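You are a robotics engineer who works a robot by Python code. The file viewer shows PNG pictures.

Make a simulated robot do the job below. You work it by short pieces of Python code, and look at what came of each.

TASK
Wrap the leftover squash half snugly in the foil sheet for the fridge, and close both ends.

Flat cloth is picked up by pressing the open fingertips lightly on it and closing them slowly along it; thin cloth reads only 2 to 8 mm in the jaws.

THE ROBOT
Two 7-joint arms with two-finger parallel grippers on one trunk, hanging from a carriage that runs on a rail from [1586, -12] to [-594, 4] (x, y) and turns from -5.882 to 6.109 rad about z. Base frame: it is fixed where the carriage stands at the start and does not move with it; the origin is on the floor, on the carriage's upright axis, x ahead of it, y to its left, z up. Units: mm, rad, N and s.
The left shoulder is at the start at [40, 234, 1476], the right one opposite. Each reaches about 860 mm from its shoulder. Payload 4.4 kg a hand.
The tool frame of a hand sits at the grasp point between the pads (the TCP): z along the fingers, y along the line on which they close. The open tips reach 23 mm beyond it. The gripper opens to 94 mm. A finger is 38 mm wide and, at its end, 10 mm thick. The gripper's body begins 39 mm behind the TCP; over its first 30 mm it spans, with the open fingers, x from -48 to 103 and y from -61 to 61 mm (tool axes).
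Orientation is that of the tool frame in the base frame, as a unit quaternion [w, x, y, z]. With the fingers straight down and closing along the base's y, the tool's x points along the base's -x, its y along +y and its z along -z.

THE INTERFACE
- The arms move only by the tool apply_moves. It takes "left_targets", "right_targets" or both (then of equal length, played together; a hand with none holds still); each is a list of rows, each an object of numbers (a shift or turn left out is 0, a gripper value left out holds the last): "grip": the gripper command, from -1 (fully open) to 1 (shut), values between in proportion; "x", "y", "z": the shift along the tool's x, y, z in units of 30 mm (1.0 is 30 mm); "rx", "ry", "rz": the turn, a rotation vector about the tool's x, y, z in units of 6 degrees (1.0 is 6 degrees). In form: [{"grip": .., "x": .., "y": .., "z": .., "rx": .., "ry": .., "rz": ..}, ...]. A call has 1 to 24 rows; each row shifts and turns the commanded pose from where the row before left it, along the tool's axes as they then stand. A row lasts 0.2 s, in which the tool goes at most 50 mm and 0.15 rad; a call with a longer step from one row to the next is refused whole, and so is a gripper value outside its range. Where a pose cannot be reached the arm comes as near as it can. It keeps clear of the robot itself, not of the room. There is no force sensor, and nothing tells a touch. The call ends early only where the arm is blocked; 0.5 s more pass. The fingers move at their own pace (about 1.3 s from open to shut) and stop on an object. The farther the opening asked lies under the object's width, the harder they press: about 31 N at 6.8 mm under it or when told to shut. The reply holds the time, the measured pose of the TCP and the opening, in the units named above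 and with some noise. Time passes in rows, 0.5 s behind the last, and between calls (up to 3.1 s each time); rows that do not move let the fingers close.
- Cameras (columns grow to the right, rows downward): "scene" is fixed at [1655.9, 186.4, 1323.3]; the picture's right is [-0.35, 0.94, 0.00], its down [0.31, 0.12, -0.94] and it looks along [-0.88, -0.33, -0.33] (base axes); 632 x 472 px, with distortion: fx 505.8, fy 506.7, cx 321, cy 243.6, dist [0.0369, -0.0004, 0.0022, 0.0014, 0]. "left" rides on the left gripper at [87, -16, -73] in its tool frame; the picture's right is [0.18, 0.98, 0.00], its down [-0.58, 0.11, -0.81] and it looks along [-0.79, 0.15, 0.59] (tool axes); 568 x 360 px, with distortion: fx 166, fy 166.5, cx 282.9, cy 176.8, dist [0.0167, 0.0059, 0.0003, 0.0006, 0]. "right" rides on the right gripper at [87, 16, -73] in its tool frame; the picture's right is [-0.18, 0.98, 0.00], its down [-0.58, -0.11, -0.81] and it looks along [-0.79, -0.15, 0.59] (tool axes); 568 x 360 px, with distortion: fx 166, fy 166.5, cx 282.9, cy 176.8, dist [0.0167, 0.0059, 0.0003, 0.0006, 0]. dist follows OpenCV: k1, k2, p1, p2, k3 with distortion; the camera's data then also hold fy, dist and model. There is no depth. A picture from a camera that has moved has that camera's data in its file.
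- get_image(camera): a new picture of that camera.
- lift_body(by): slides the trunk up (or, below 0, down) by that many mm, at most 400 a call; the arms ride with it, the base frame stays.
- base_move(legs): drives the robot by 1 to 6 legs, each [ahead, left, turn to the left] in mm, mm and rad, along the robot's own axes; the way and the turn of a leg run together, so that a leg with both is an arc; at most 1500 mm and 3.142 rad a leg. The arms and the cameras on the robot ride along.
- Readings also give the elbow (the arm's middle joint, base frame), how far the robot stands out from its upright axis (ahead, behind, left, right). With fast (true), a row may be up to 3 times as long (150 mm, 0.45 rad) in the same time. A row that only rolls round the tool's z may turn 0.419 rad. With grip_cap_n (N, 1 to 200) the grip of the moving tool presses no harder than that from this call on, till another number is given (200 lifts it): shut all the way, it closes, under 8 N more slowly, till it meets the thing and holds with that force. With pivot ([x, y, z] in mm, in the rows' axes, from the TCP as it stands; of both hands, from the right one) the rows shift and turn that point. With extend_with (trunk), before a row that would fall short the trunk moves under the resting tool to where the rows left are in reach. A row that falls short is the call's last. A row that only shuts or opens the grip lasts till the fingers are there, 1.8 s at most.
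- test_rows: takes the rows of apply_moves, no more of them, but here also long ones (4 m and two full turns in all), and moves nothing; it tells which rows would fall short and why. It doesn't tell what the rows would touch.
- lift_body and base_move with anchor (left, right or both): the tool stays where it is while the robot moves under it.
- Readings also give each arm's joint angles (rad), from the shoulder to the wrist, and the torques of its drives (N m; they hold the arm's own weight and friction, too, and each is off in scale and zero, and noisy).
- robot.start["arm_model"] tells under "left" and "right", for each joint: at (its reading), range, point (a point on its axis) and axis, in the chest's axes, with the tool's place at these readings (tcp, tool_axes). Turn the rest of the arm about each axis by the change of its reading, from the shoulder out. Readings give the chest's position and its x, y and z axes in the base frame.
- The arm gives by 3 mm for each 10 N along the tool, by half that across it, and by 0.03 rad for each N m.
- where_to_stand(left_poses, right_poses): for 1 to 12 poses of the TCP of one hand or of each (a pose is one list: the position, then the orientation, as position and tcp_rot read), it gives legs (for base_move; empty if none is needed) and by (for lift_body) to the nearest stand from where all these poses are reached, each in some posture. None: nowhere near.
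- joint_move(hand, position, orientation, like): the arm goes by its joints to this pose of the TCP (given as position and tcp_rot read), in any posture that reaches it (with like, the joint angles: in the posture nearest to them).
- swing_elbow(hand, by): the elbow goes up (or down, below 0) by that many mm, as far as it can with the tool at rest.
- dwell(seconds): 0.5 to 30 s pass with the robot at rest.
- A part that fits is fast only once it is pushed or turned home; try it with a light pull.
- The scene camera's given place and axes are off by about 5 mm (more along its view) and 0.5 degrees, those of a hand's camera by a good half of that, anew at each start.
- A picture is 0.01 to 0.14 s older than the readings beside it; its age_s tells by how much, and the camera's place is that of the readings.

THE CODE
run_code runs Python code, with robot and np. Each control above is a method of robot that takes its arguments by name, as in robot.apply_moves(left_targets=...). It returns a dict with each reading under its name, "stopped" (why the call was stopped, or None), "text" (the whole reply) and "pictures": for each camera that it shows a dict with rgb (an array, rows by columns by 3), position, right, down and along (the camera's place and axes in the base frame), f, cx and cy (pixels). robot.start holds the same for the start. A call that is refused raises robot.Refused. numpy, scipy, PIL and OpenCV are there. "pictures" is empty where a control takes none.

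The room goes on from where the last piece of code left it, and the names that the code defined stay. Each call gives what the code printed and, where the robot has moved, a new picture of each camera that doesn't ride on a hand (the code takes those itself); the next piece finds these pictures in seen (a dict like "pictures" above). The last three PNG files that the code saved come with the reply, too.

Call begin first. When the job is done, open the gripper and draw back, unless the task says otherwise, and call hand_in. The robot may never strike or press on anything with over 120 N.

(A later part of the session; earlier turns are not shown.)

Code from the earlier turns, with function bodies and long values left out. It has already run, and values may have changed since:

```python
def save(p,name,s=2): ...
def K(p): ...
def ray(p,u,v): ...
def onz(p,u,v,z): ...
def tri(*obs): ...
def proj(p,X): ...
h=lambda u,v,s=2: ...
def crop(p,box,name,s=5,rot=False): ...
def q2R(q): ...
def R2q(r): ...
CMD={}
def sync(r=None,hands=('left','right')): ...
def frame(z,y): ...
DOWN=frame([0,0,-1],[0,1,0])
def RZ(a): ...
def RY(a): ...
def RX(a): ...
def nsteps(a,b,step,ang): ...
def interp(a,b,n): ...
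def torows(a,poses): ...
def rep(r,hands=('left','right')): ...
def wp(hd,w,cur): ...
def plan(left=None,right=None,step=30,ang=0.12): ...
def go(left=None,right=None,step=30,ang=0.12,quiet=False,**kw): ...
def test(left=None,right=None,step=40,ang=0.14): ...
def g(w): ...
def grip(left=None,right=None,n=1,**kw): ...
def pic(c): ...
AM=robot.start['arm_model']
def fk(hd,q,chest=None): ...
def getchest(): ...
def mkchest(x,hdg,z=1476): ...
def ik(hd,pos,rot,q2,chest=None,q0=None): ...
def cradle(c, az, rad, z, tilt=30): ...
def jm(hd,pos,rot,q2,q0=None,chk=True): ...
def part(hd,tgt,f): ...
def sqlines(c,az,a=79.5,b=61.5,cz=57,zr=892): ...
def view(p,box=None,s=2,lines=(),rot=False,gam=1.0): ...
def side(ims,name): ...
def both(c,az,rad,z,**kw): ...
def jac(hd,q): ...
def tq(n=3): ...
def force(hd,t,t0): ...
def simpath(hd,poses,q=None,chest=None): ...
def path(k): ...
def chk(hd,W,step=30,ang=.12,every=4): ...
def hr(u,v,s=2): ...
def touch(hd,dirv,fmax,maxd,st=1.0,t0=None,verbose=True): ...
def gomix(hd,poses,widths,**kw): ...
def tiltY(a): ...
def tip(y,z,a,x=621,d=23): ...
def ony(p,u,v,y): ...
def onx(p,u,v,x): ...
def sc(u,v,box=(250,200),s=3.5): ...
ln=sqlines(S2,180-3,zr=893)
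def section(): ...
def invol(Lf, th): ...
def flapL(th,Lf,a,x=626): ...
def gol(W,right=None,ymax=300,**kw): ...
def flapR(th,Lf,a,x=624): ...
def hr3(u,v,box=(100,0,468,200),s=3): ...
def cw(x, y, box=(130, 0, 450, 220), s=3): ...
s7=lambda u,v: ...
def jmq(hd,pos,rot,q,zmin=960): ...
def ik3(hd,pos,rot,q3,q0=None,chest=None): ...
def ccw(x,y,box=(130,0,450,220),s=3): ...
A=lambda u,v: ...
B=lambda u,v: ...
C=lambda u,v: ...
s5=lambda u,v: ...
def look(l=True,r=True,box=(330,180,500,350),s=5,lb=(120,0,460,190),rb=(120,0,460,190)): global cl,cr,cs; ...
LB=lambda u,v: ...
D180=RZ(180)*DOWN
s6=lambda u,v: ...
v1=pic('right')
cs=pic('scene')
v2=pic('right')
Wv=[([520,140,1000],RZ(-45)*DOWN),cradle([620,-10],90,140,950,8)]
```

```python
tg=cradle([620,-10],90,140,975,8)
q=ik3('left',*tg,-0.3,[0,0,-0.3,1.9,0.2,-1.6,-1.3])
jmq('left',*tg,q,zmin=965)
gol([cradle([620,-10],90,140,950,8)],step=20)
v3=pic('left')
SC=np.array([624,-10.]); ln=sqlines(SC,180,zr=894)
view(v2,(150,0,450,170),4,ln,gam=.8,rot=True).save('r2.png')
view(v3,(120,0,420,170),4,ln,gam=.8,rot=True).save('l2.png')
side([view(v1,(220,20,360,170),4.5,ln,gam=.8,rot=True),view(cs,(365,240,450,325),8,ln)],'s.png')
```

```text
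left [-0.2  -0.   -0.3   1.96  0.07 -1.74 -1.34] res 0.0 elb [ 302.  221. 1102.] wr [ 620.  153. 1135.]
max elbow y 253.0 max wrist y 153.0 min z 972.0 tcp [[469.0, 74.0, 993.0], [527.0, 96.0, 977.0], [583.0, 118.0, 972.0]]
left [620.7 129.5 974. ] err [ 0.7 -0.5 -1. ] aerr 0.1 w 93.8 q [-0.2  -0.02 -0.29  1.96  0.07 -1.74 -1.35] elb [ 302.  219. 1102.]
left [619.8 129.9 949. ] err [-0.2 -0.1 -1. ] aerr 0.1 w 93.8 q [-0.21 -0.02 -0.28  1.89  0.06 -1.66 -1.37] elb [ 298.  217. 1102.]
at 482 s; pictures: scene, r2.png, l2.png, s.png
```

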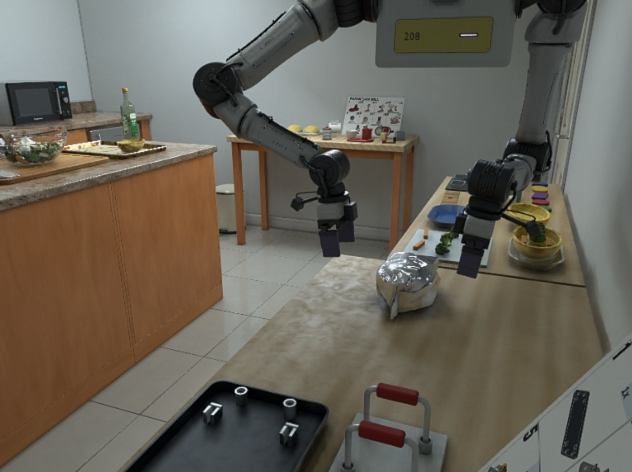

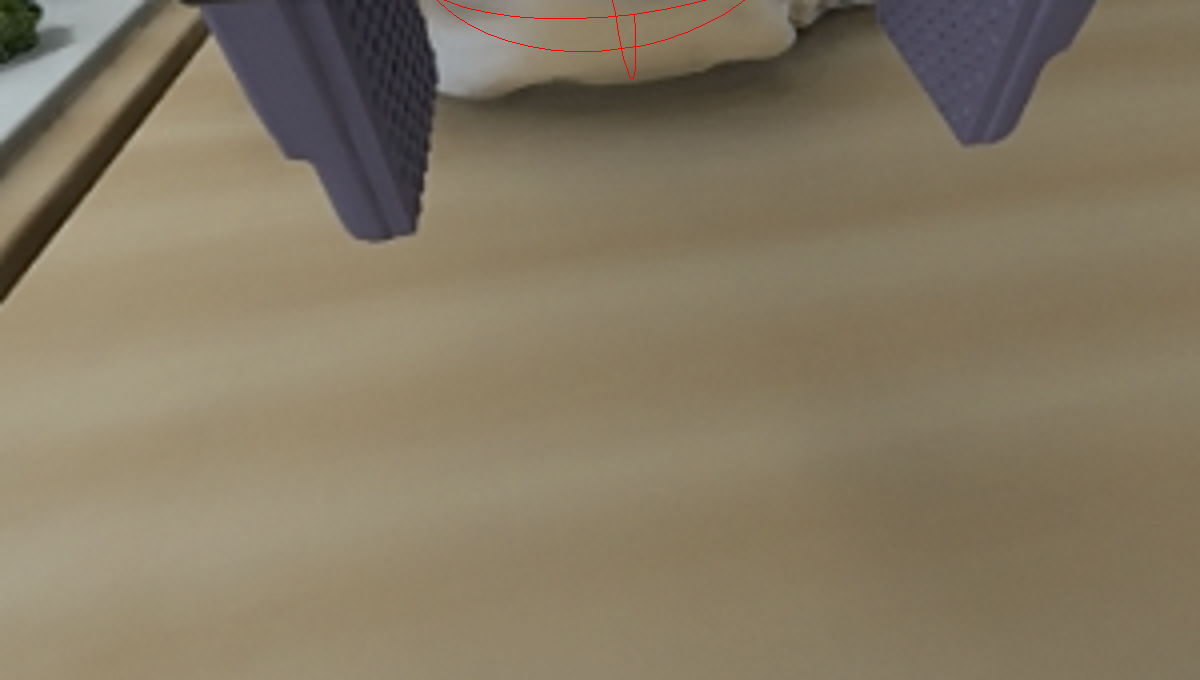

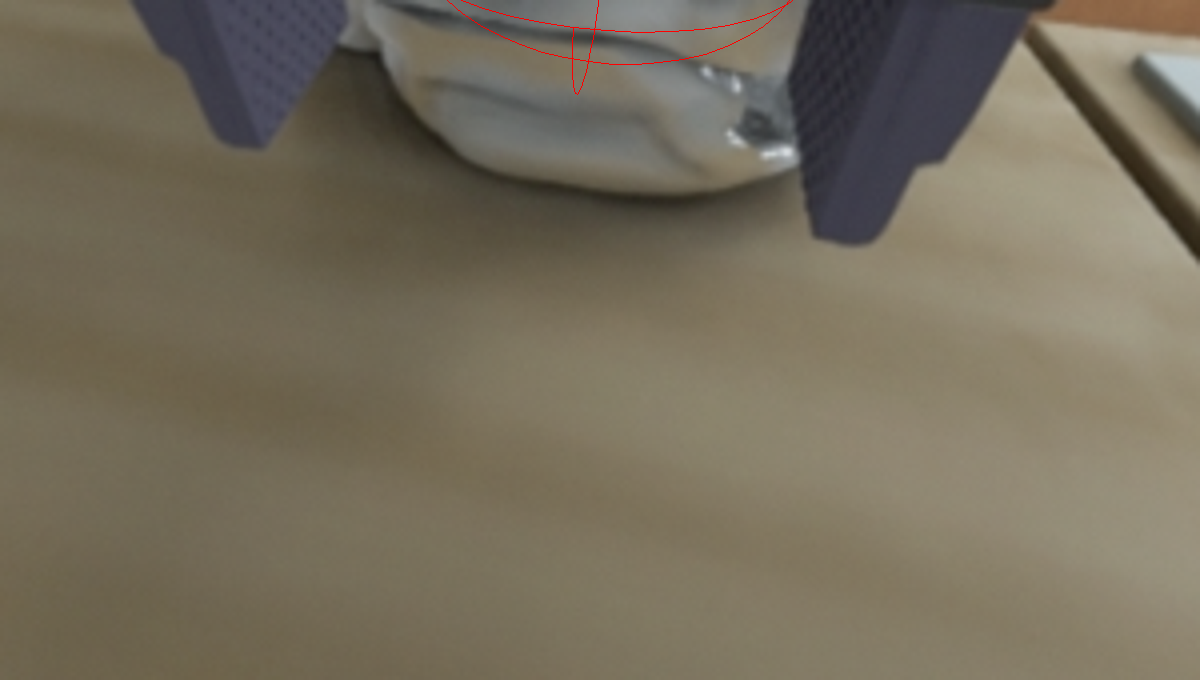

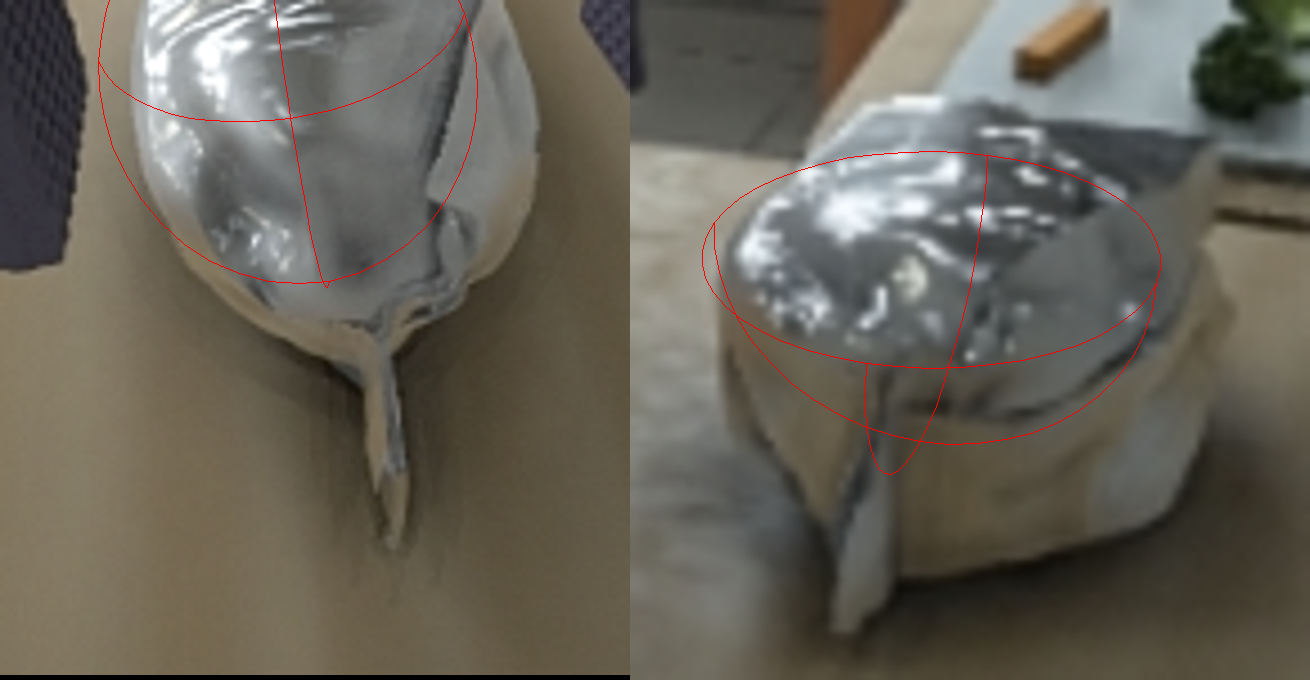

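```python
PC=np.array([626,1.])
def pad(hd,phi,off,z=849,tilt=45,a=61,b=47.5):
    n=np.array([np.cos(np.radians(phi)),np.sin(np.radians(phi)),0]); pt=np.array([a*a*n[0],b*b*n[1],0])/np.hypot(a*n[0],b*n[1])
    Rm=RZ(phi-90)*tiltY(tilt) if hd=='left' else RZ(phi-270)*tiltY(-tilt)
    tp=np.array([PC[0],PC[1],z])+pt+n*(10+off)
    return (tp-Rm.apply([0,0,23]),Rm)
def nrm(phi): return np.array([np.cos(np.radians(phi)),np.sin(np.radians(phi)),0])
WL=[pad('left',90,70,930,25),pad('left',90,45,870),pad('left',90,40)]
WR=[pad('right',270,70,930,25),pad('right',270,45,870),pad('right',270,40)]
chk('left',WL);chk('right',WR);test(left=WL,right=WR)
grip(left=0,right=0)
gol(WL,right=WR,step=15)
def squeeze(phi,offs=(12,6,2,-1,-4,-7),fmax=6,**kw):
    t0=tq(2)
    for o in offs:
        gol([pad('left',phi,o,**kw)],right=[pad('right',phi+180,o,**kw)],step=5,quiet=True); t=tq(1)
        fl,fr=force('left',t,t0),force('right',t,t0); a_,b_=fl@nrm(phi),-fr@nrm(phi); print(o,fl,fr,round(a_,1),round(b_,1))
        if min(a_,b_)>fmax*0.7 or max(a_,b_)>fmax*1.5: break
    return o
squeeze(90)
look(box=(340,220,480,340),s=7)
```

```text
left n 18 max elb y 204.0 max wrist y 234.0 min margin [ 0.94 -0.08  2.08  0.63  2.53  0.26  1.7 ] end [-0.07 -0.41  0.48  1.44  0.33 -1.63 -0.6 ] [ 362.  101. 1123.]
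right n 18 max elb y -447.0 max wrist y -186.0 min margin [1.53 1.12 0.82 0.55 1.25 1.01 1.85] end [ 0.42  0.72 -1.51  1.52  1.61 -0.3   0.31] [ 523. -447. 1199.]
left every row is in reach
right every row is in reach
left [619.7 129.8 949. ] err [-0.3 -0.2 -1. ] aerr 0.1 w 0.1 q [-0.21 -0.02 -0.28  1.89  0.06 -1.66 -1.37] elb [ 298.  217. 1102.]
right [ 621.4 -161.2  952. ] err [-3.6  0.8  2. ] aerr 0.6 w 0.0 q [ 0.76  0.82 -1.78  1.98  0.68 -1.02 -0.06] elb [ 587. -469. 1268.]
Traceback (most recent call last):
  File "code95", line 13, in <module>
    gol(WL,right=WR,step=15)
    ~~~^^^^^^^^^^^^^^^^^^^^^
  File "code44", line 5, in gol
    if my>ymax or mg.min()<0.07: raise RuntimeError('left path unsafe: elbow y %.0f margins %s'%(my,mg.round(2)))
                                 ^^^^^^^^^^^^^^^^^^^^^^^^^^^^^^^^^^^^^^^^^^^^^^^^^^^^^^^^^^^^^^^^^^^^^^^^^^^^^^^^
RuntimeError: left path unsafe: elbow y 204 margins [ 0.94 -0.08  2.08  0.63  2.53  0.26  1.7 ]
at 484 s; pictures: scene
```

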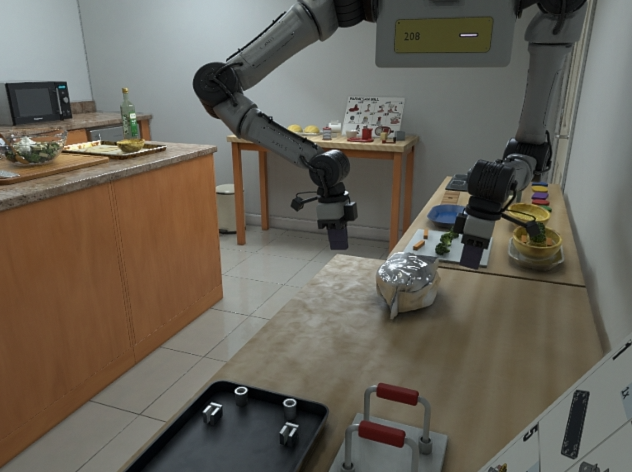

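```python
q=ik3('left',*WL[0],0.0,[0,0,0,1.8,0.5,-1.6,-0.2])
jmq('left',*WL[0],q,zmin=940)
go(right=WR[:1],step=20)
gol(WL[1:],right=WR[1:],step=15)
def squeeze(phi,offs=(12,6,2,-1,-4,-7),fmax=6,**kw):
    t0=tq(2)
    for o in offs:
        gol([pad('left',phi,o,**kw)],right=[pad('right',phi+180,o,**kw)],step=5,quiet=True); t=tq(1)
        fl,fr=force('left',t,t0),force('right',t,t0); a_,b_=fl@nrm(phi),-fr@nrm(phi); print(o,fl,fr,round(a_,1),round(b_,1))
        if min(a_,b_)>fmax*0.7 or max(a_,b_)>fmax*1.5: break
    return o
squeeze(90)
look(box=(340,220,480,340),s=7)
```

```text
left [-0.22 -0.16 -0.    1.86  0.28 -1.68 -0.08] res 0.0 elb [ 301.  172. 1107.] wr [ 626.  207. 1098.]
max elbow y 215.0 max wrist y 207.0 min z 950.0 tcp [[623.0, 131.0, 950.0], [625.0, 134.0, 951.0], [626.0, 136.0, 951.0]]
left [624.5 137.9 950.1] err [-1.5 -0.3 -0.7] aerr 0.2 w 0.1 q [-0.22 -0.14 -0.01  1.86  0.3  -1.68 -0.07] elb [ 301.  177. 1108.]
right [ 622.9 -135.9  952.8] err [-3.1  0.3  2. ] aerr 0.8 w 0.0 q [ 0.4   0.84 -1.35  1.95  0.78 -0.85  1.18] elb [ 513. -482. 1230.]
left [624.8 114.8 865.5] err [-1.2  0.   0.2] aerr 0.2 w 0.1 q [-0.15 -0.14  0.11  1.44  0.64 -1.48 -0.32] elb [ 327.  180. 1104.]
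right [ 621.  -112.4  868.3] err [-5.   0.4  3. ] aerr 1.0 w 0.0 q [ 0.4   0.73 -1.49  1.54  1.52 -0.31  0.4 ] elb [ 520. -451. 1200.]
12 [-0.3  1.   0.5] [-0.5 -1.3  1.5] 1.0 1.3
6 [-0.5  1.9  0.7] [-0.3 -2.4  1.4] 1.9 2.4
2 [-0.5  2.   1.1] [-0.4 -1.5  0.7] 2.0 1.5
-1 [-0.8  2.5  1.2] [-0.6 -3.2  1.4] 2.5 3.2
-4 [-0.9  3.2  1.5] [ 0.2 -5.1  1.6] 3.2 5.1
-7 [-0.5  7.7  0.7] [-0.3 -9.4  2.1] 7.7 9.4
at 500 s; pictures: scene, s.png, l.png, r.png
```

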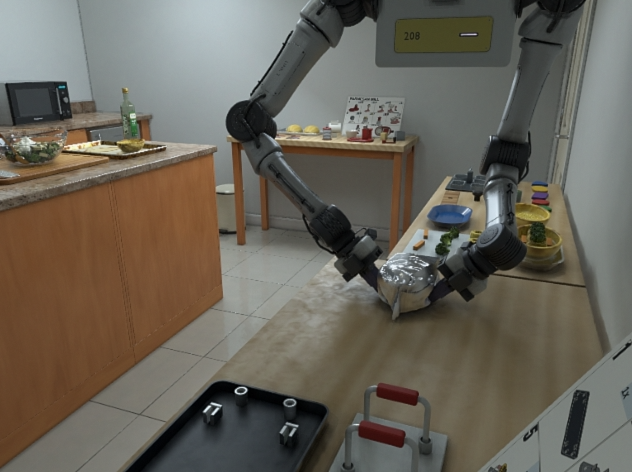

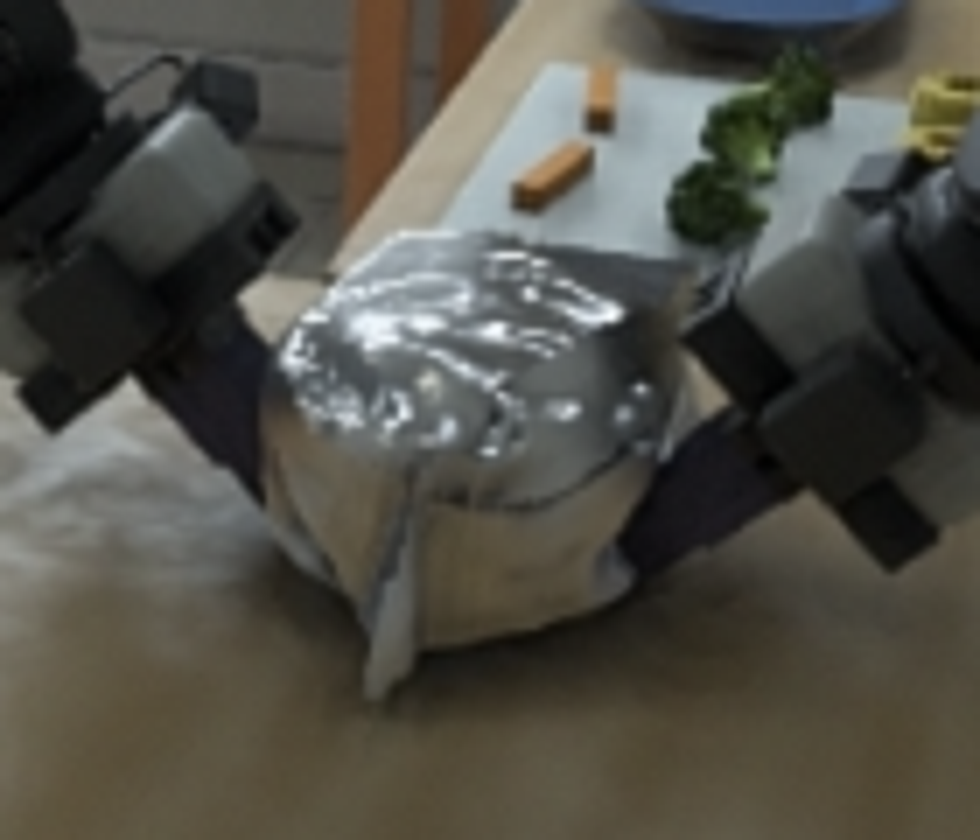

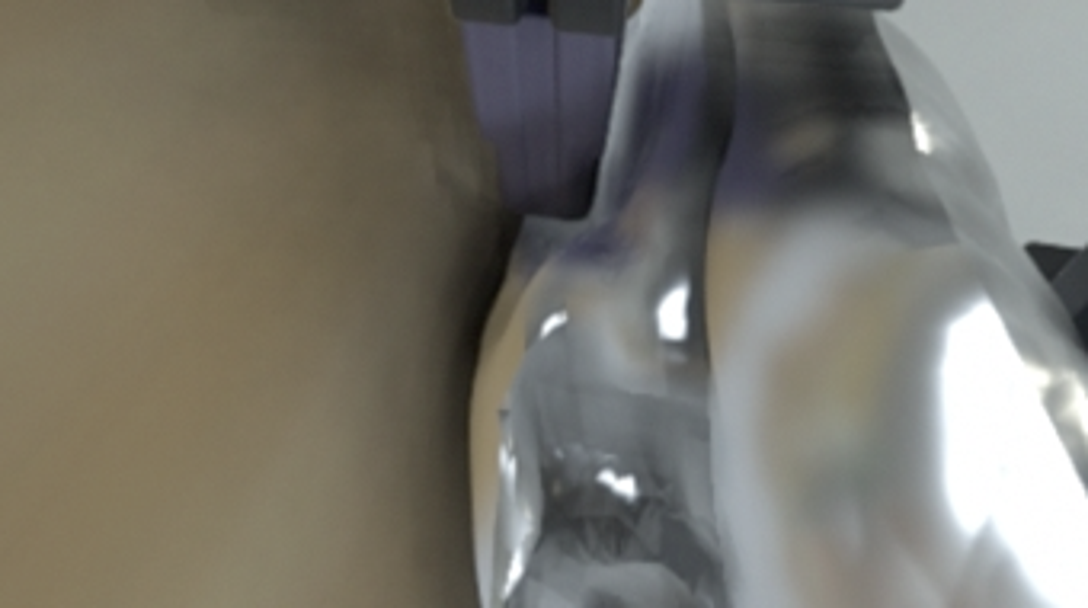

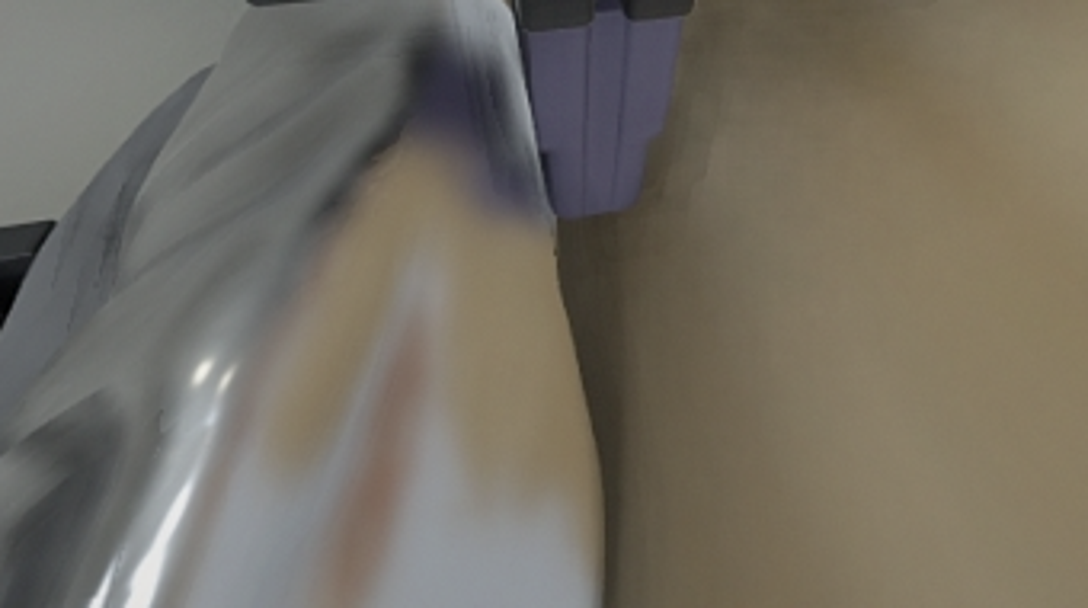

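```python
gol([pad('left',90,45)],right=[pad('right',270,45)],step=10)
CMD['right']=(CMD['right'][0]+np.array([-3.5,0,2]),CMD['right'][1])
def arc(p0,p1,off=45):
    n=int(np.ceil(abs(p1-p0)/10)); ph=np.linspace(p0,p1,n+1)[1:]
    WL=[pad('left',p,off,853) for p in ph]+[pad('left',p1,off-8)]; WR=[pad('right',p+180,off,853) for p in ph]+[pad('right',p1+180,off-8)]
    chk('left',WL);chk('right',WR);test(left=WL,right=WR); return WL,WR
WL,WR=arc(90,120)
```

```text
left [626.2 120.1 865.3] err [0.2 0.3 0. ] aerr 0.1 w 0.1 q [-0.15 -0.11  0.08  1.44  0.68 -1.47 -0.3 ] elb [ 325.  191. 1102.]
right [ 622.1 -118.2  867.2] err [-3.9 -0.4  1.9] aerr 1.0 w 0.0 q [ 0.4   0.74 -1.5   1.54  1.56 -0.31  0.36] elb [ 518. -450. 1202.]
left n 7 max elb y 183.0 max wrist y 233.0 min margin [0.69 0.07 2.35 0.83 2.19 0.58 2.73] end [-0.45 -0.33  0.21  1.66  0.65 -1.14 -0.18] [ 229.  109. 1141.]
right n 7 max elb y -375.0 max wrist y -191.0 min margin [1.59 0.92 1.09 1.03 0.99 1.13 2.73] end [ 0.58  0.51 -1.45  1.16  1.86 -0.87 -0.27] [ 584. -375. 1192.]
left every row is in reach
right every row is in reach
at 502 s; pictures: scene
```

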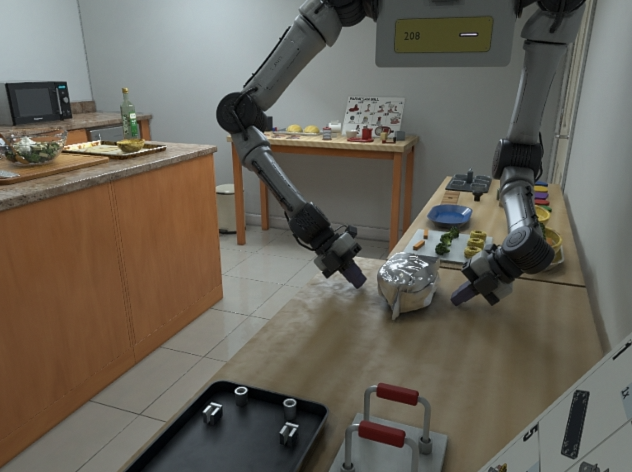

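```python
def gol(W,right=None,ymax=300,**kw):
    P=plan(left=W,step=30,ang=.12)['left']; o=simpath('left',P); lo,hi=np.array(AM['left']['range']).T
    my=max(p[3][1] for q,p in o); mg=np.min([np.minimum(q-lo,hi-q) for q,p in o],0); mg[1]+=0.3
    if my>ymax or mg.min()<0.07: raise RuntimeError('left path unsafe: elbow y %.0f margins %s'%(my,mg.round(2)))
    return go(left=W,right=right,**kw)
gol(WL,right=WR,step=15)
squeeze(120,offs=(12,5,0,-3,-6))
look(box=(340,220,480,340),s=7)
gol([pad('left',120,45)],right=[pad('right',300,45)],step=10)
WL,WR=arc(120,142)
```

```text
left [557.9  92.4 864.5] err [-0.1 -1.5 -0.8] aerr 0.2 w 0.1 q [-0.47 -0.17  0.02  1.66  0.72 -1.02 -0.  ] elb [ 215.  162. 1131.]
right [693.5 -93.  864. ] err [-0.5 -1.1 -1.3] aerr 0.6 w 0.0 q [ 0.57  0.51 -1.43  1.16  1.84 -0.88 -0.26] elb [ 582. -376. 1190.]
12 [-0.8  1.2  0.6] [-0.1 -0.4  0.1] 1.4 0.3
5 [-1.1  1.1  1. ] [ 0.1 -1.7  1.2] 1.5 1.5
0 [-1.9  2.   1.1] [ 0.2 -2.7  2.4] 2.7 2.4
-3 [-2.3  2.3  1.4] [ 0.1 -3.8  2.5] 3.1 3.3
-6 [-3.9  4.   0.8] [ 2.2 -4.9  1.7] 5.4 5.3
left [553.8 100.7 865.7] err [-0.2 -0.2  0.4] aerr 0.2 w 0.1 q [-0.48 -0.1  -0.03  1.67  0.75 -0.98  0.04] elb [ 208.  187. 1134.]
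right [699.2 -99.5 865.3] err [ 1.2 -0.6  0. ] aerr 0.7 w 0.0 q [ 0.57  0.52 -1.42  1.15  1.86 -0.9  -0.28] elb [ 584. -378. 1193.]
left n 7 max elb y 174.0 max wrist y 192.0 min margin [0.5  0.08 2.54 0.8  2.12 1.07 2.9 ] end [-0.63 -0.32  0.03  1.69  0.68 -0.68  0.1 ] [ 170.  105. 1170.]
right n 7 max elb y -286.0 max wrist y -133.0 min margin [1.75 0.68 1.08 0.77 1.   0.8  2.42] end [ 0.7   0.28 -1.48  0.81  1.84 -1.2  -0.58] [ 625. -286. 1195.]
left every row is in reach
right every row is in reach
at 513 s; pictures: scene, s.png, l.png, r.png
```

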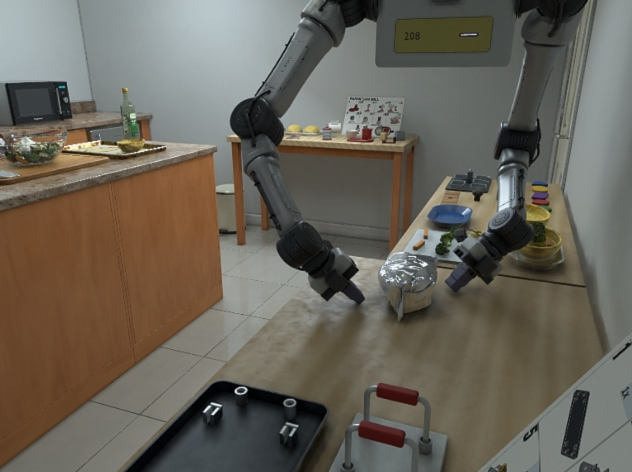

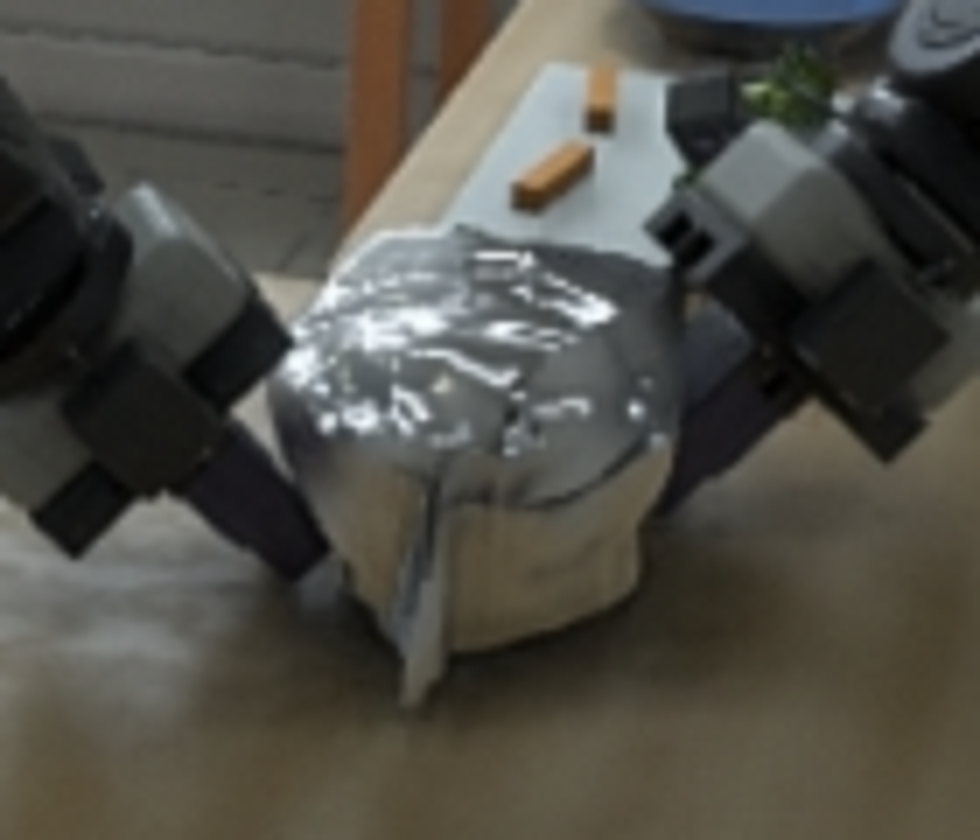

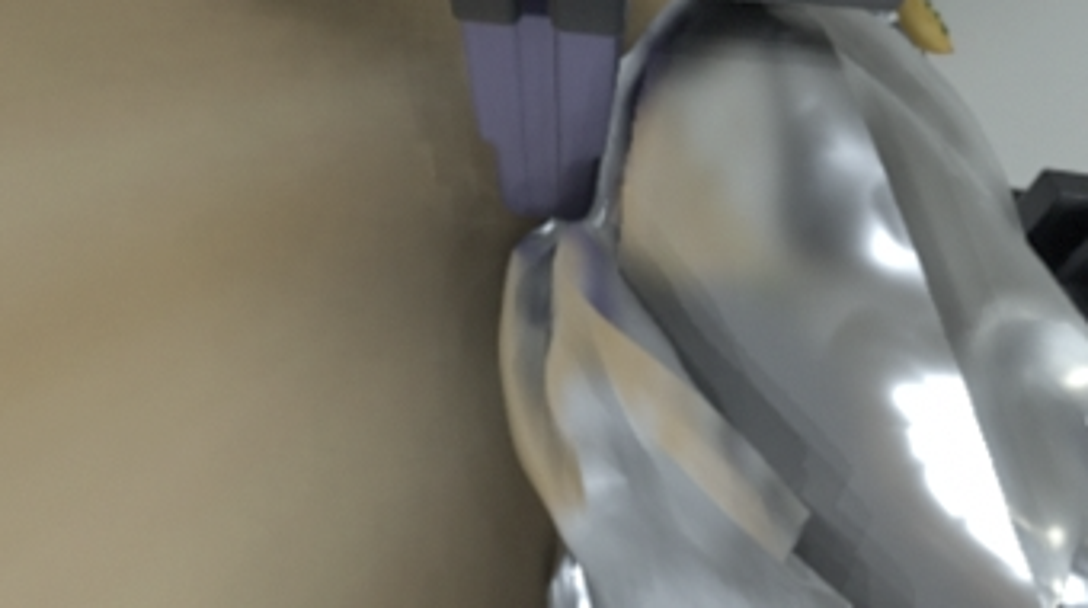

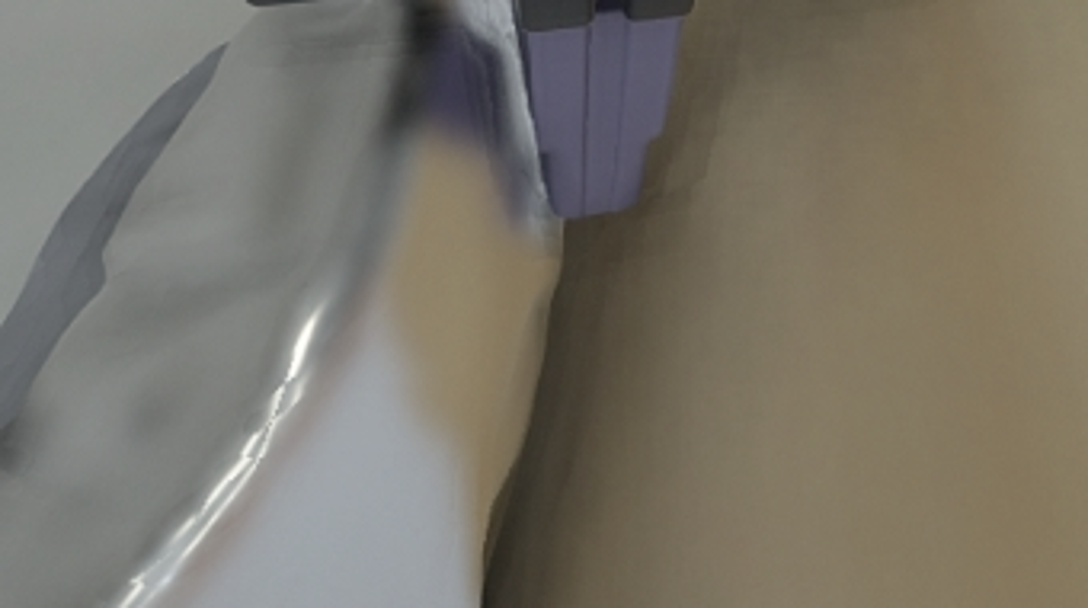

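```python
WL,WR=arc(120,60)
```

```text
left n 13 max elb y 267.0 max wrist y 234.0 min margin [0.72 0.34 2.19 0.87 1.96 0.47 2.55] end [ 0.24  0.06 -0.38  1.02  0.89 -1.53 -0.45] [ 462.  255. 1119.]
right n 13 max elb y -394.0 max wrist y -191.0 min margin [0.87 0.94 1.03 0.8  1.02 1.2  1.77] end [-0.27  0.54 -0.8   1.69  0.44 -0.35  1.23] [ 327. -410. 1149.]
left every row is in reach
right every row is in reach
at 513 s; pictures: scene
```

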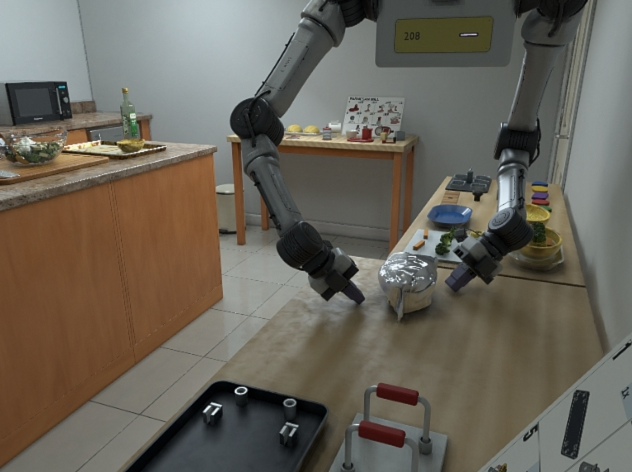

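```python
gol(WL,right=WR,step=15)
squeeze(60,offs=(12,5,0,-3,-6))
look(box=(340,220,480,340),s=7)
gol([pad('left',60,45)],right=[pad('right',240,45)],step=10)
view(pic('scene'),(360,230,460,330),9).save('s2.png')
```

```text
left [693.6  94.2 864.1] err [-0.4  0.3 -1.2] aerr 0.3 w 0.1 q [ 0.24  0.06 -0.38  1.02  0.91 -1.52 -0.45] elb [ 460.  252. 1118.]
right [557.1 -93.2 866.3] err [-0.9 -1.3  1. ] aerr 0.9 w 0.0 q [-0.28  0.53 -0.78  1.7   0.44 -0.38  1.22] elb [ 324. -408. 1145.]
12 [0.1 1.7 0.8] [-0.9 -2.4  0.6] 1.5 2.5
5 [0.5 2.2 1.2] [-0.8 -2.3 -0.8] 2.2 2.4
0 [0.6 2.1 1.1] [-1.7 -4.1  2.1] 2.1 4.4
-3 [1.3 3.2 1. ] [-3.8 -6.1  4.8] 3.4 7.2
-6 [ 3.6  5.7 -0. ] [-5.1 -7.9  1.8] 6.7 9.4
left [697.4  99.9 865.6] err [-0.6 -1.   0.3] aerr 0.3 w 0.1 q [ 0.25  0.07 -0.38  1.    0.91 -1.53 -0.46] elb [ 466.  259. 1120.]
right [554.4 -98.3 865.5] err [0.4 0.6 0.2] aerr 0.8 w 0.0 q [-0.3   0.55 -0.77  1.71  0.46 -0.37  1.21] elb [ 322. -416. 1151.]
at 526 s; pictures: scene, l.png, r.png, s2.png
```

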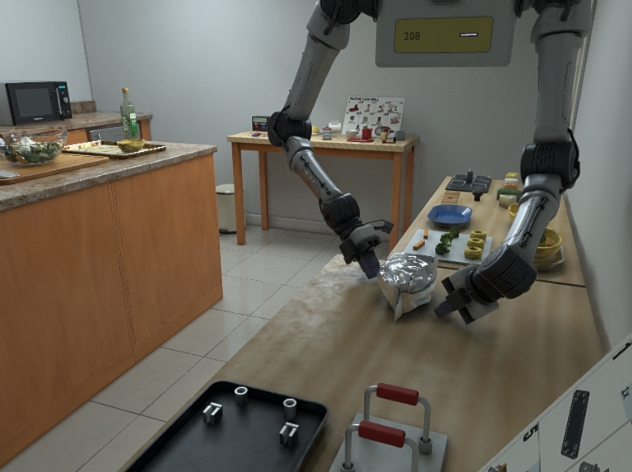

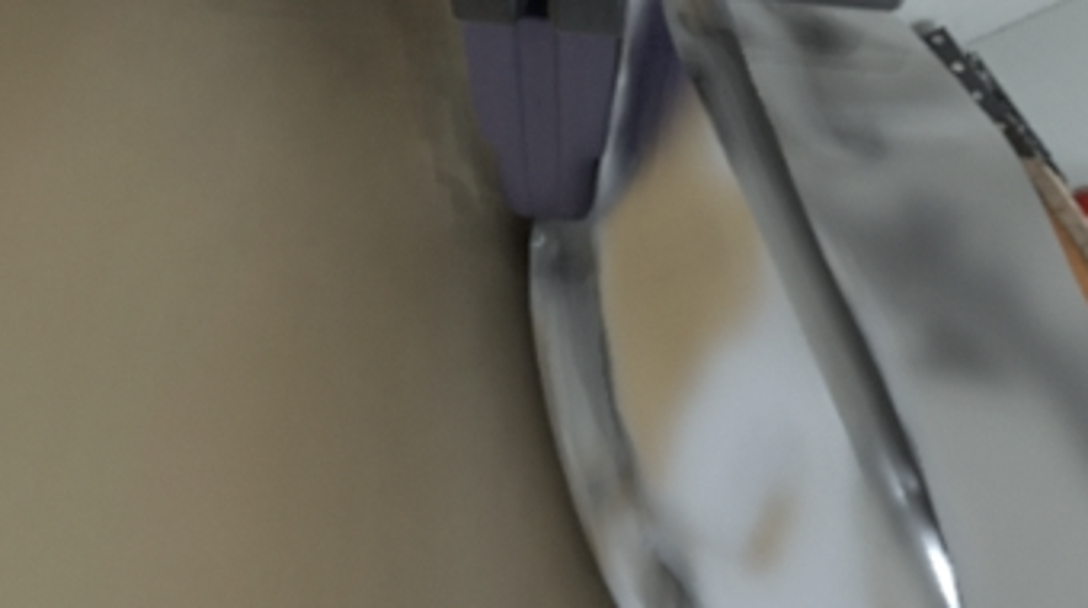

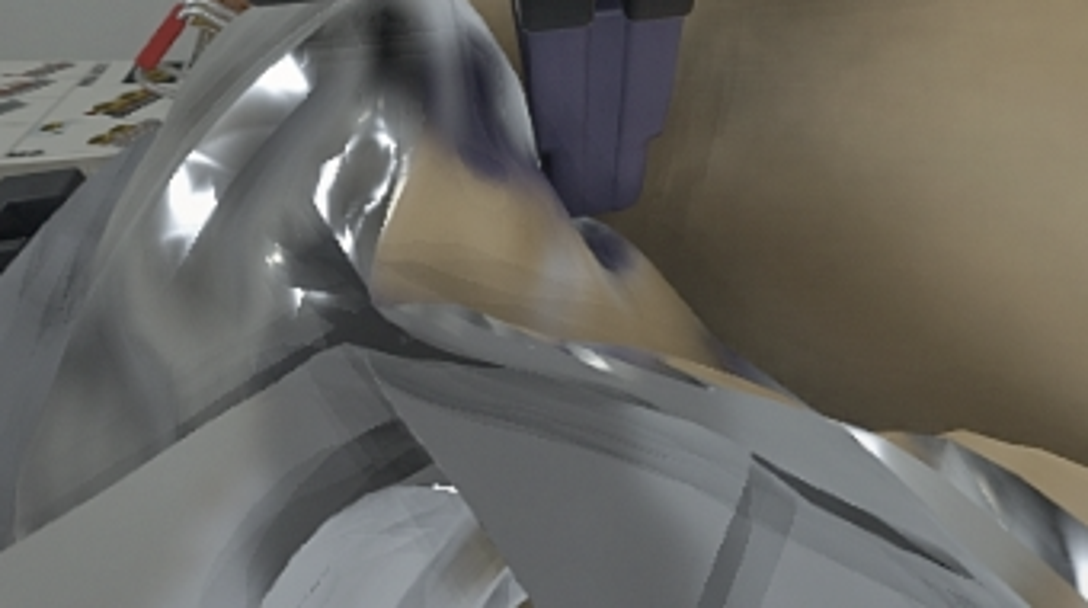

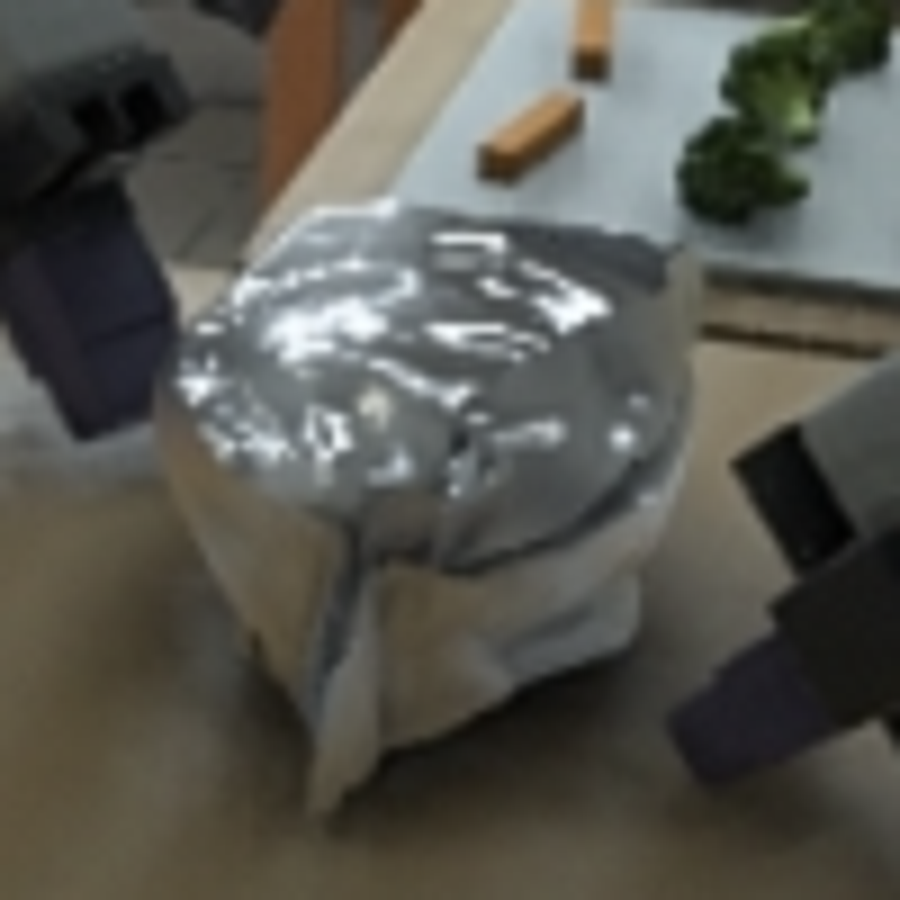

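```python
WL=[pad('left',70,70,930,30),([630,130,1000],DOWN)]; WR=[pad('right',250,70,930,30),([660,-170,1000],DOWN)]
chk('left',WL);chk('right',WR);test(left=WL,right=WR)
gol(WL,right=WR,step=20)
WL=[([520,30,990],DOWN),([505,-5,965],DOWN)]
gol(WL,step=20); grip(left=94)
e1=pic('left'); view(e1,(180,0,400,170),5,gam=.8,rot=True).save('l1.png')
gol([([540,45,985],RY(8)*DOWN)],step=20)
e2=pic('left'); view(e2,(160,0,380,170),5,gam=.8,rot=True).save('l2.png')
cs=pic('scene'); view(cs,(360,230,460,330),9).save('s2.png')
```

```text
left n 10 max elb y 297.0 max wrist y 206.0 min margin [1.09 0.51 2.02 0.53 1.99 0.16 2.49] end [-0.06  0.17 -0.54  1.99  0.12 -1.85  0.51] [ 348.  284. 1103.]
right n 10 max elb y -426.0 max wrist y -170.0 min margin [0.86 0.99 1.66 0.44 2.28 0.42 1.75] end [ 0.22  0.69 -0.9   2.03  0.58 -1.59  1.05] [ 482. -444. 1182.]
left every row is in reach
right every row is in reach
left [ 628.9  130.4 1001.5] err [-1.1  0.4  1.5] aerr 0.3 w 0.1 q [-0.07  0.16 -0.52  1.99  0.11 -1.85  0.49] elb [ 343.  279. 1104.]
right [ 661.7 -170.2  999.9] err [ 1.7 -0.2 -0.1] aerr 0.5 w 0.0 q [ 0.23  0.69 -0.92  2.03  0.6  -1.6   1.06] elb [ 484. -446. 1182.]
left [504.1  -4.3 965.3] err [-0.9  0.7  0.3] aerr 0.2 w 0.1 q [-0.29  0.02 -0.83  1.93 -0.21 -1.71  0.7 ] elb [ 260.  207. 1109.]
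left [504.3  -5.7 965.4] err [-0.7 -0.7  0.4] aerr 0.3 w 94.0 q [-0.3   0.02 -0.83  1.93 -0.2  -1.71  0.7 ] elb [ 259.  215. 1112.]
left [538.9  46.  986. ] err [-1.1  1.   1. ] aerr 0.4 w 94.0 q [-0.22  0.03 -0.68  1.99 -0.03 -1.91  0.59] elb [ 291.  222. 1105.]
at 534 s; pictures: scene, l1.png, l2.png, s2.png
```

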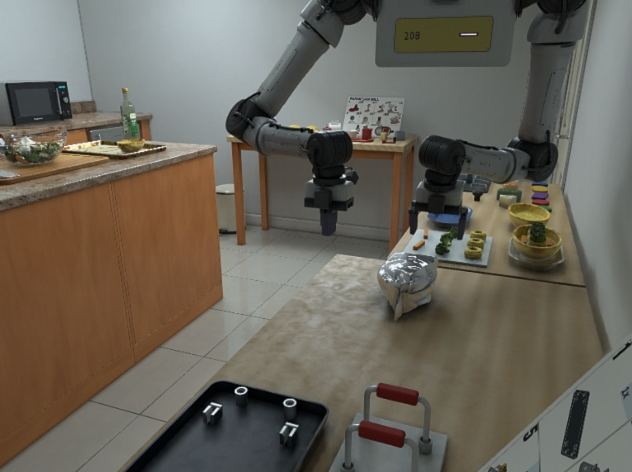

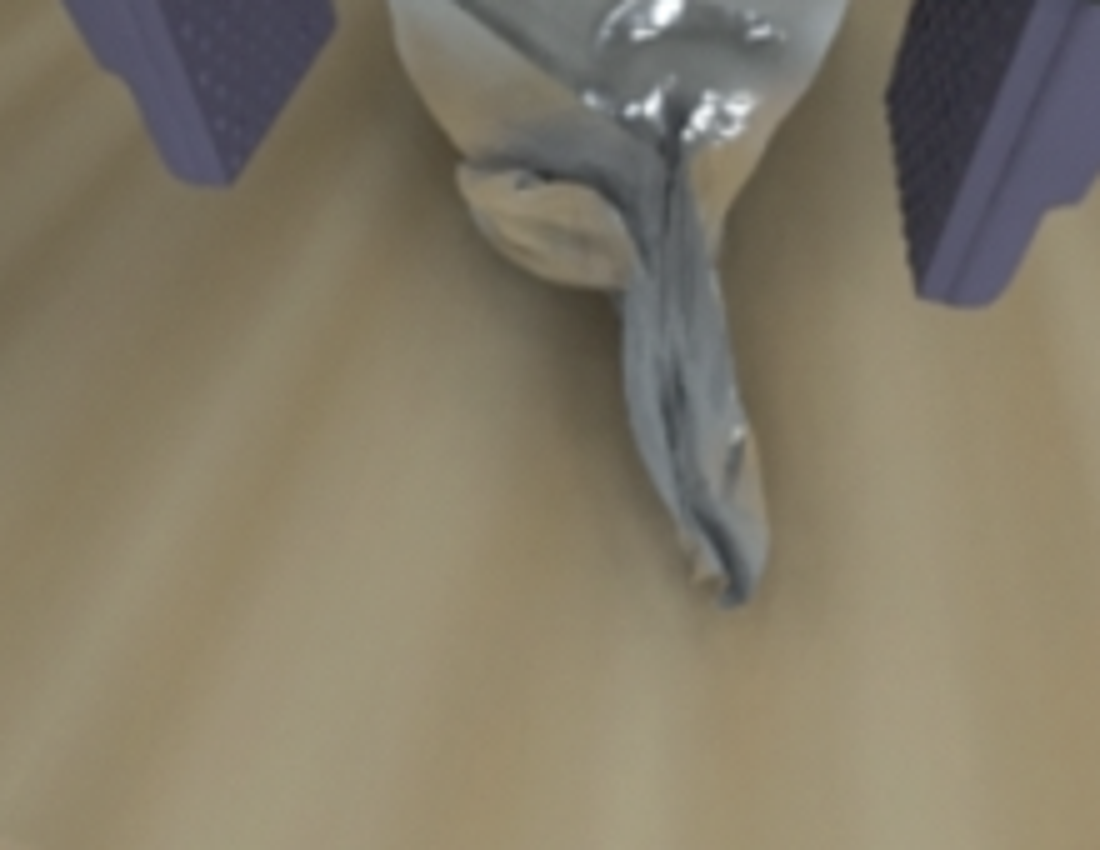

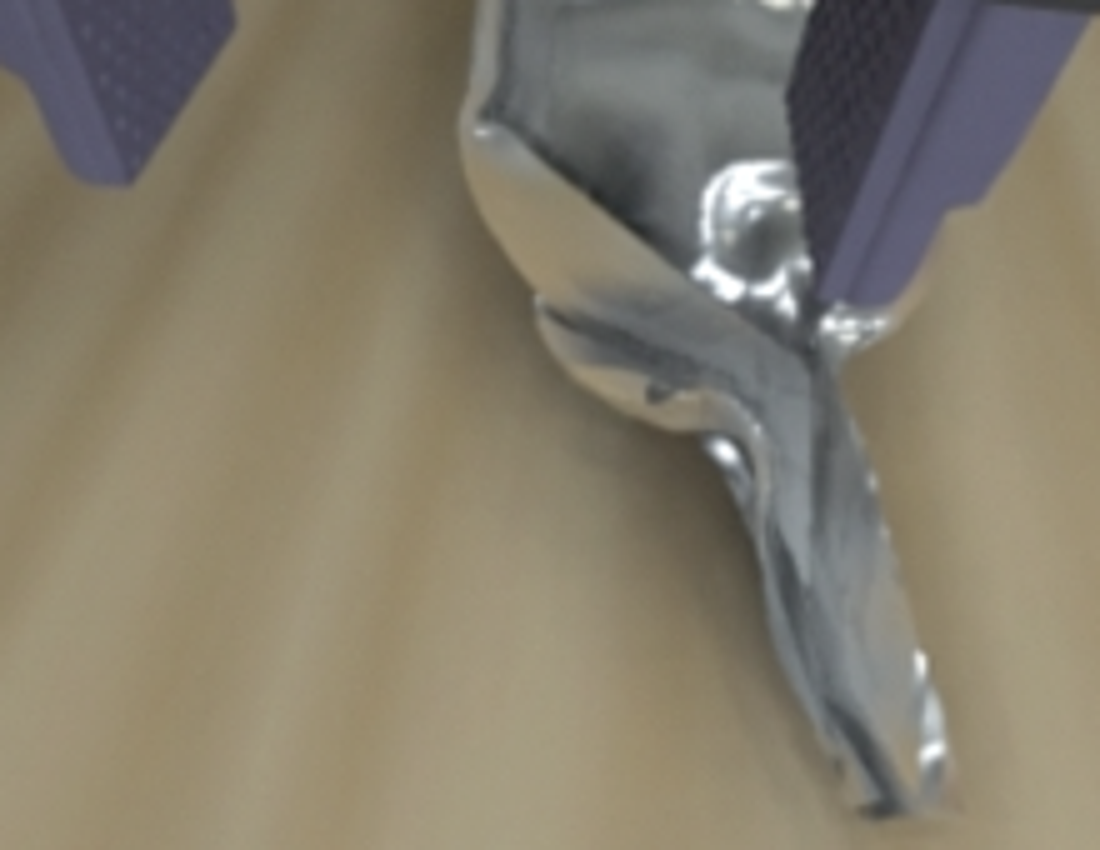

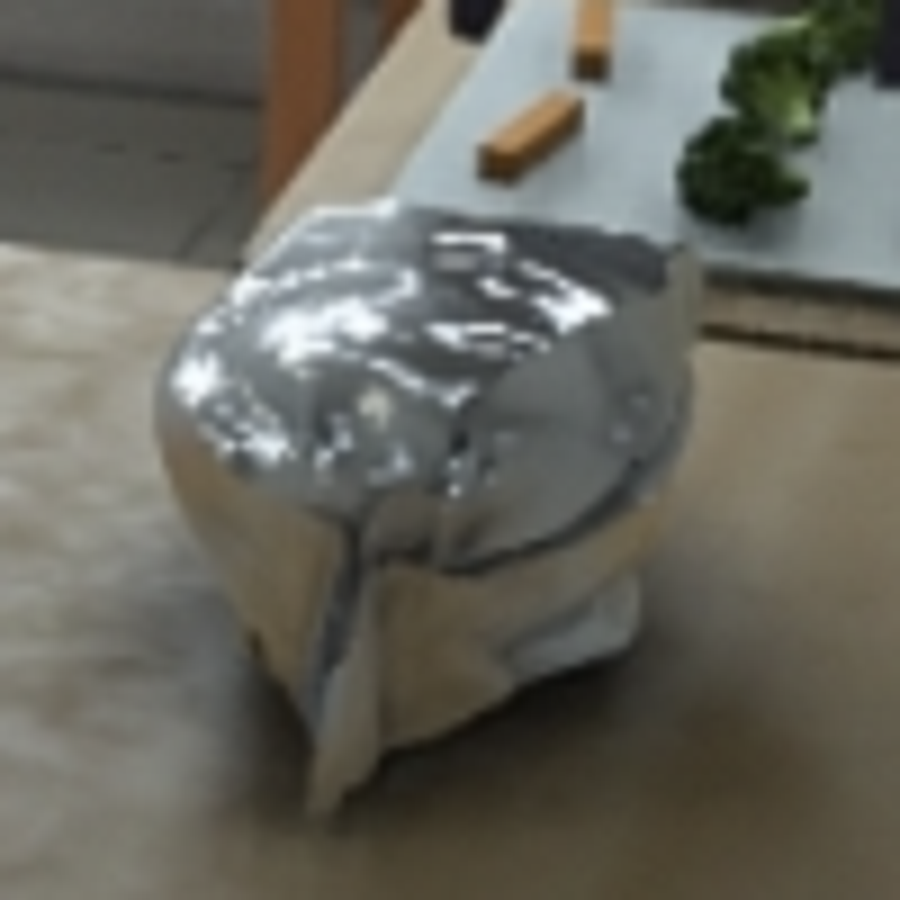

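```python
E1=lambda u,v:hr3(u,v,(180,0,400,170),5); E2=lambda u,v:hr3(u,v,(160,0,380,170),5); s9=lambda u,v:sc(u,v,(360,230),9)
print('peak',tri((e2,*E2(485,130)),(cs,*s9(685,245))))
print('root top',tri((e1,*E1(678,140)),(e2,*E2(820,355))))
print('near tip',tri((e1,*E1(735,603)),(e2,*E2(885,815))))
print('near fin corner',tri((e1,*E1(738,430)),(e2,*E2(920,655))))
print('pleat',tri((e1,*E1(458,170)),(e2,*E2(538,298))))
print('pleat2',tri((e1,*E1(520,182)),(e2,*E2(655,395))))
print('far tip',onx(cs,*s9(318,812),765),'far root',onx(cs,*s9(352,525),718))
```

```text
peak (array([566.2,  52.5, 915.7]), [0.2, 0.2])
root top (array([533.9, -18.2, 906.8]), [0.8, 0.8])
near tip (array([479. , -39.5, 840. ]), [0.3, 0.3])
near fin corner (array([496.8, -37.4, 873.4]), [1.7, 1.7])
pleat (array([554.6,  38.1, 861.8]), [0.7, 0.7])
pleat2 (array([523. ,  12.1, 900.5]), [0.1, 0.1])
far tip [765.    7.8 847.5] far root [718.    2.8 895.6]
at 534 s; pictures: none, as the robot has not moved
```

```python
gol([([470,110,1000],DOWN)],step=20,ymax=305)
grip(right=94)
def pat(c,yaw,z0=950,zmin=912,fmax=5):
    Rm=RZ(yaw)*DOWN
    W=[([c[0],c[1],965],Rm)]; test(right=W); go(right=W,step=20,quiet=True)
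    go(right=[([c[0],c[1],z0],Rm)],step=8,quiet=True); t0=tq(2); z=z0; out=[]
    while z>zmin:
        z-=3; r=go(right=[([c[0],c[1],z],Rm)],quiet=True); f=force('right',{'right':np.array(r['right_joint torques'])},t0); out.append((round(r['right_position'][2]-23),float(f[2])))
        if f[2]>fmax: break
    print(c,yaw,out)
    im=view(pic('scene'),(360,220,460,330),5)
    go(right=[([c[0],c[1],965],Rm)],step=12,quiet=True); return im
i1=pat((624,0),95); i2=pat((624,0),65)
side([i1,i2],'s.png')
```

```text
left [ 470.4  109.5 1000.1] err [ 0.4 -0.5  0.1] aerr 0.0 w 94.0 q [-0.44  0.26 -0.67  2.26 -0.09 -1.76  0.61] elb [ 204.  301. 1133.]
right [ 661.9 -170.3  999.8] err [ 1.9 -0.3 -0.2] aerr 0.5 w 93.8 q [ 0.23  0.69 -0.91  2.03  0.6  -1.6   1.06] elb [ 484. -446. 1182.]
right every row is in reach
(624, 0) 95 [(924, 0.8), (920, 1.5), (918, 2.6), (915, 2.9), (912, 3.8), (909, 5.1)]
right every row is in reach
(624, 0) 65 [(923, -0.5), (920, -1.2), (917, -0.5), (916, 0.2), (911, 1.4), (909, 2.3), (910, 9.3)]
at 554 s; pictures: scene, s.png
```

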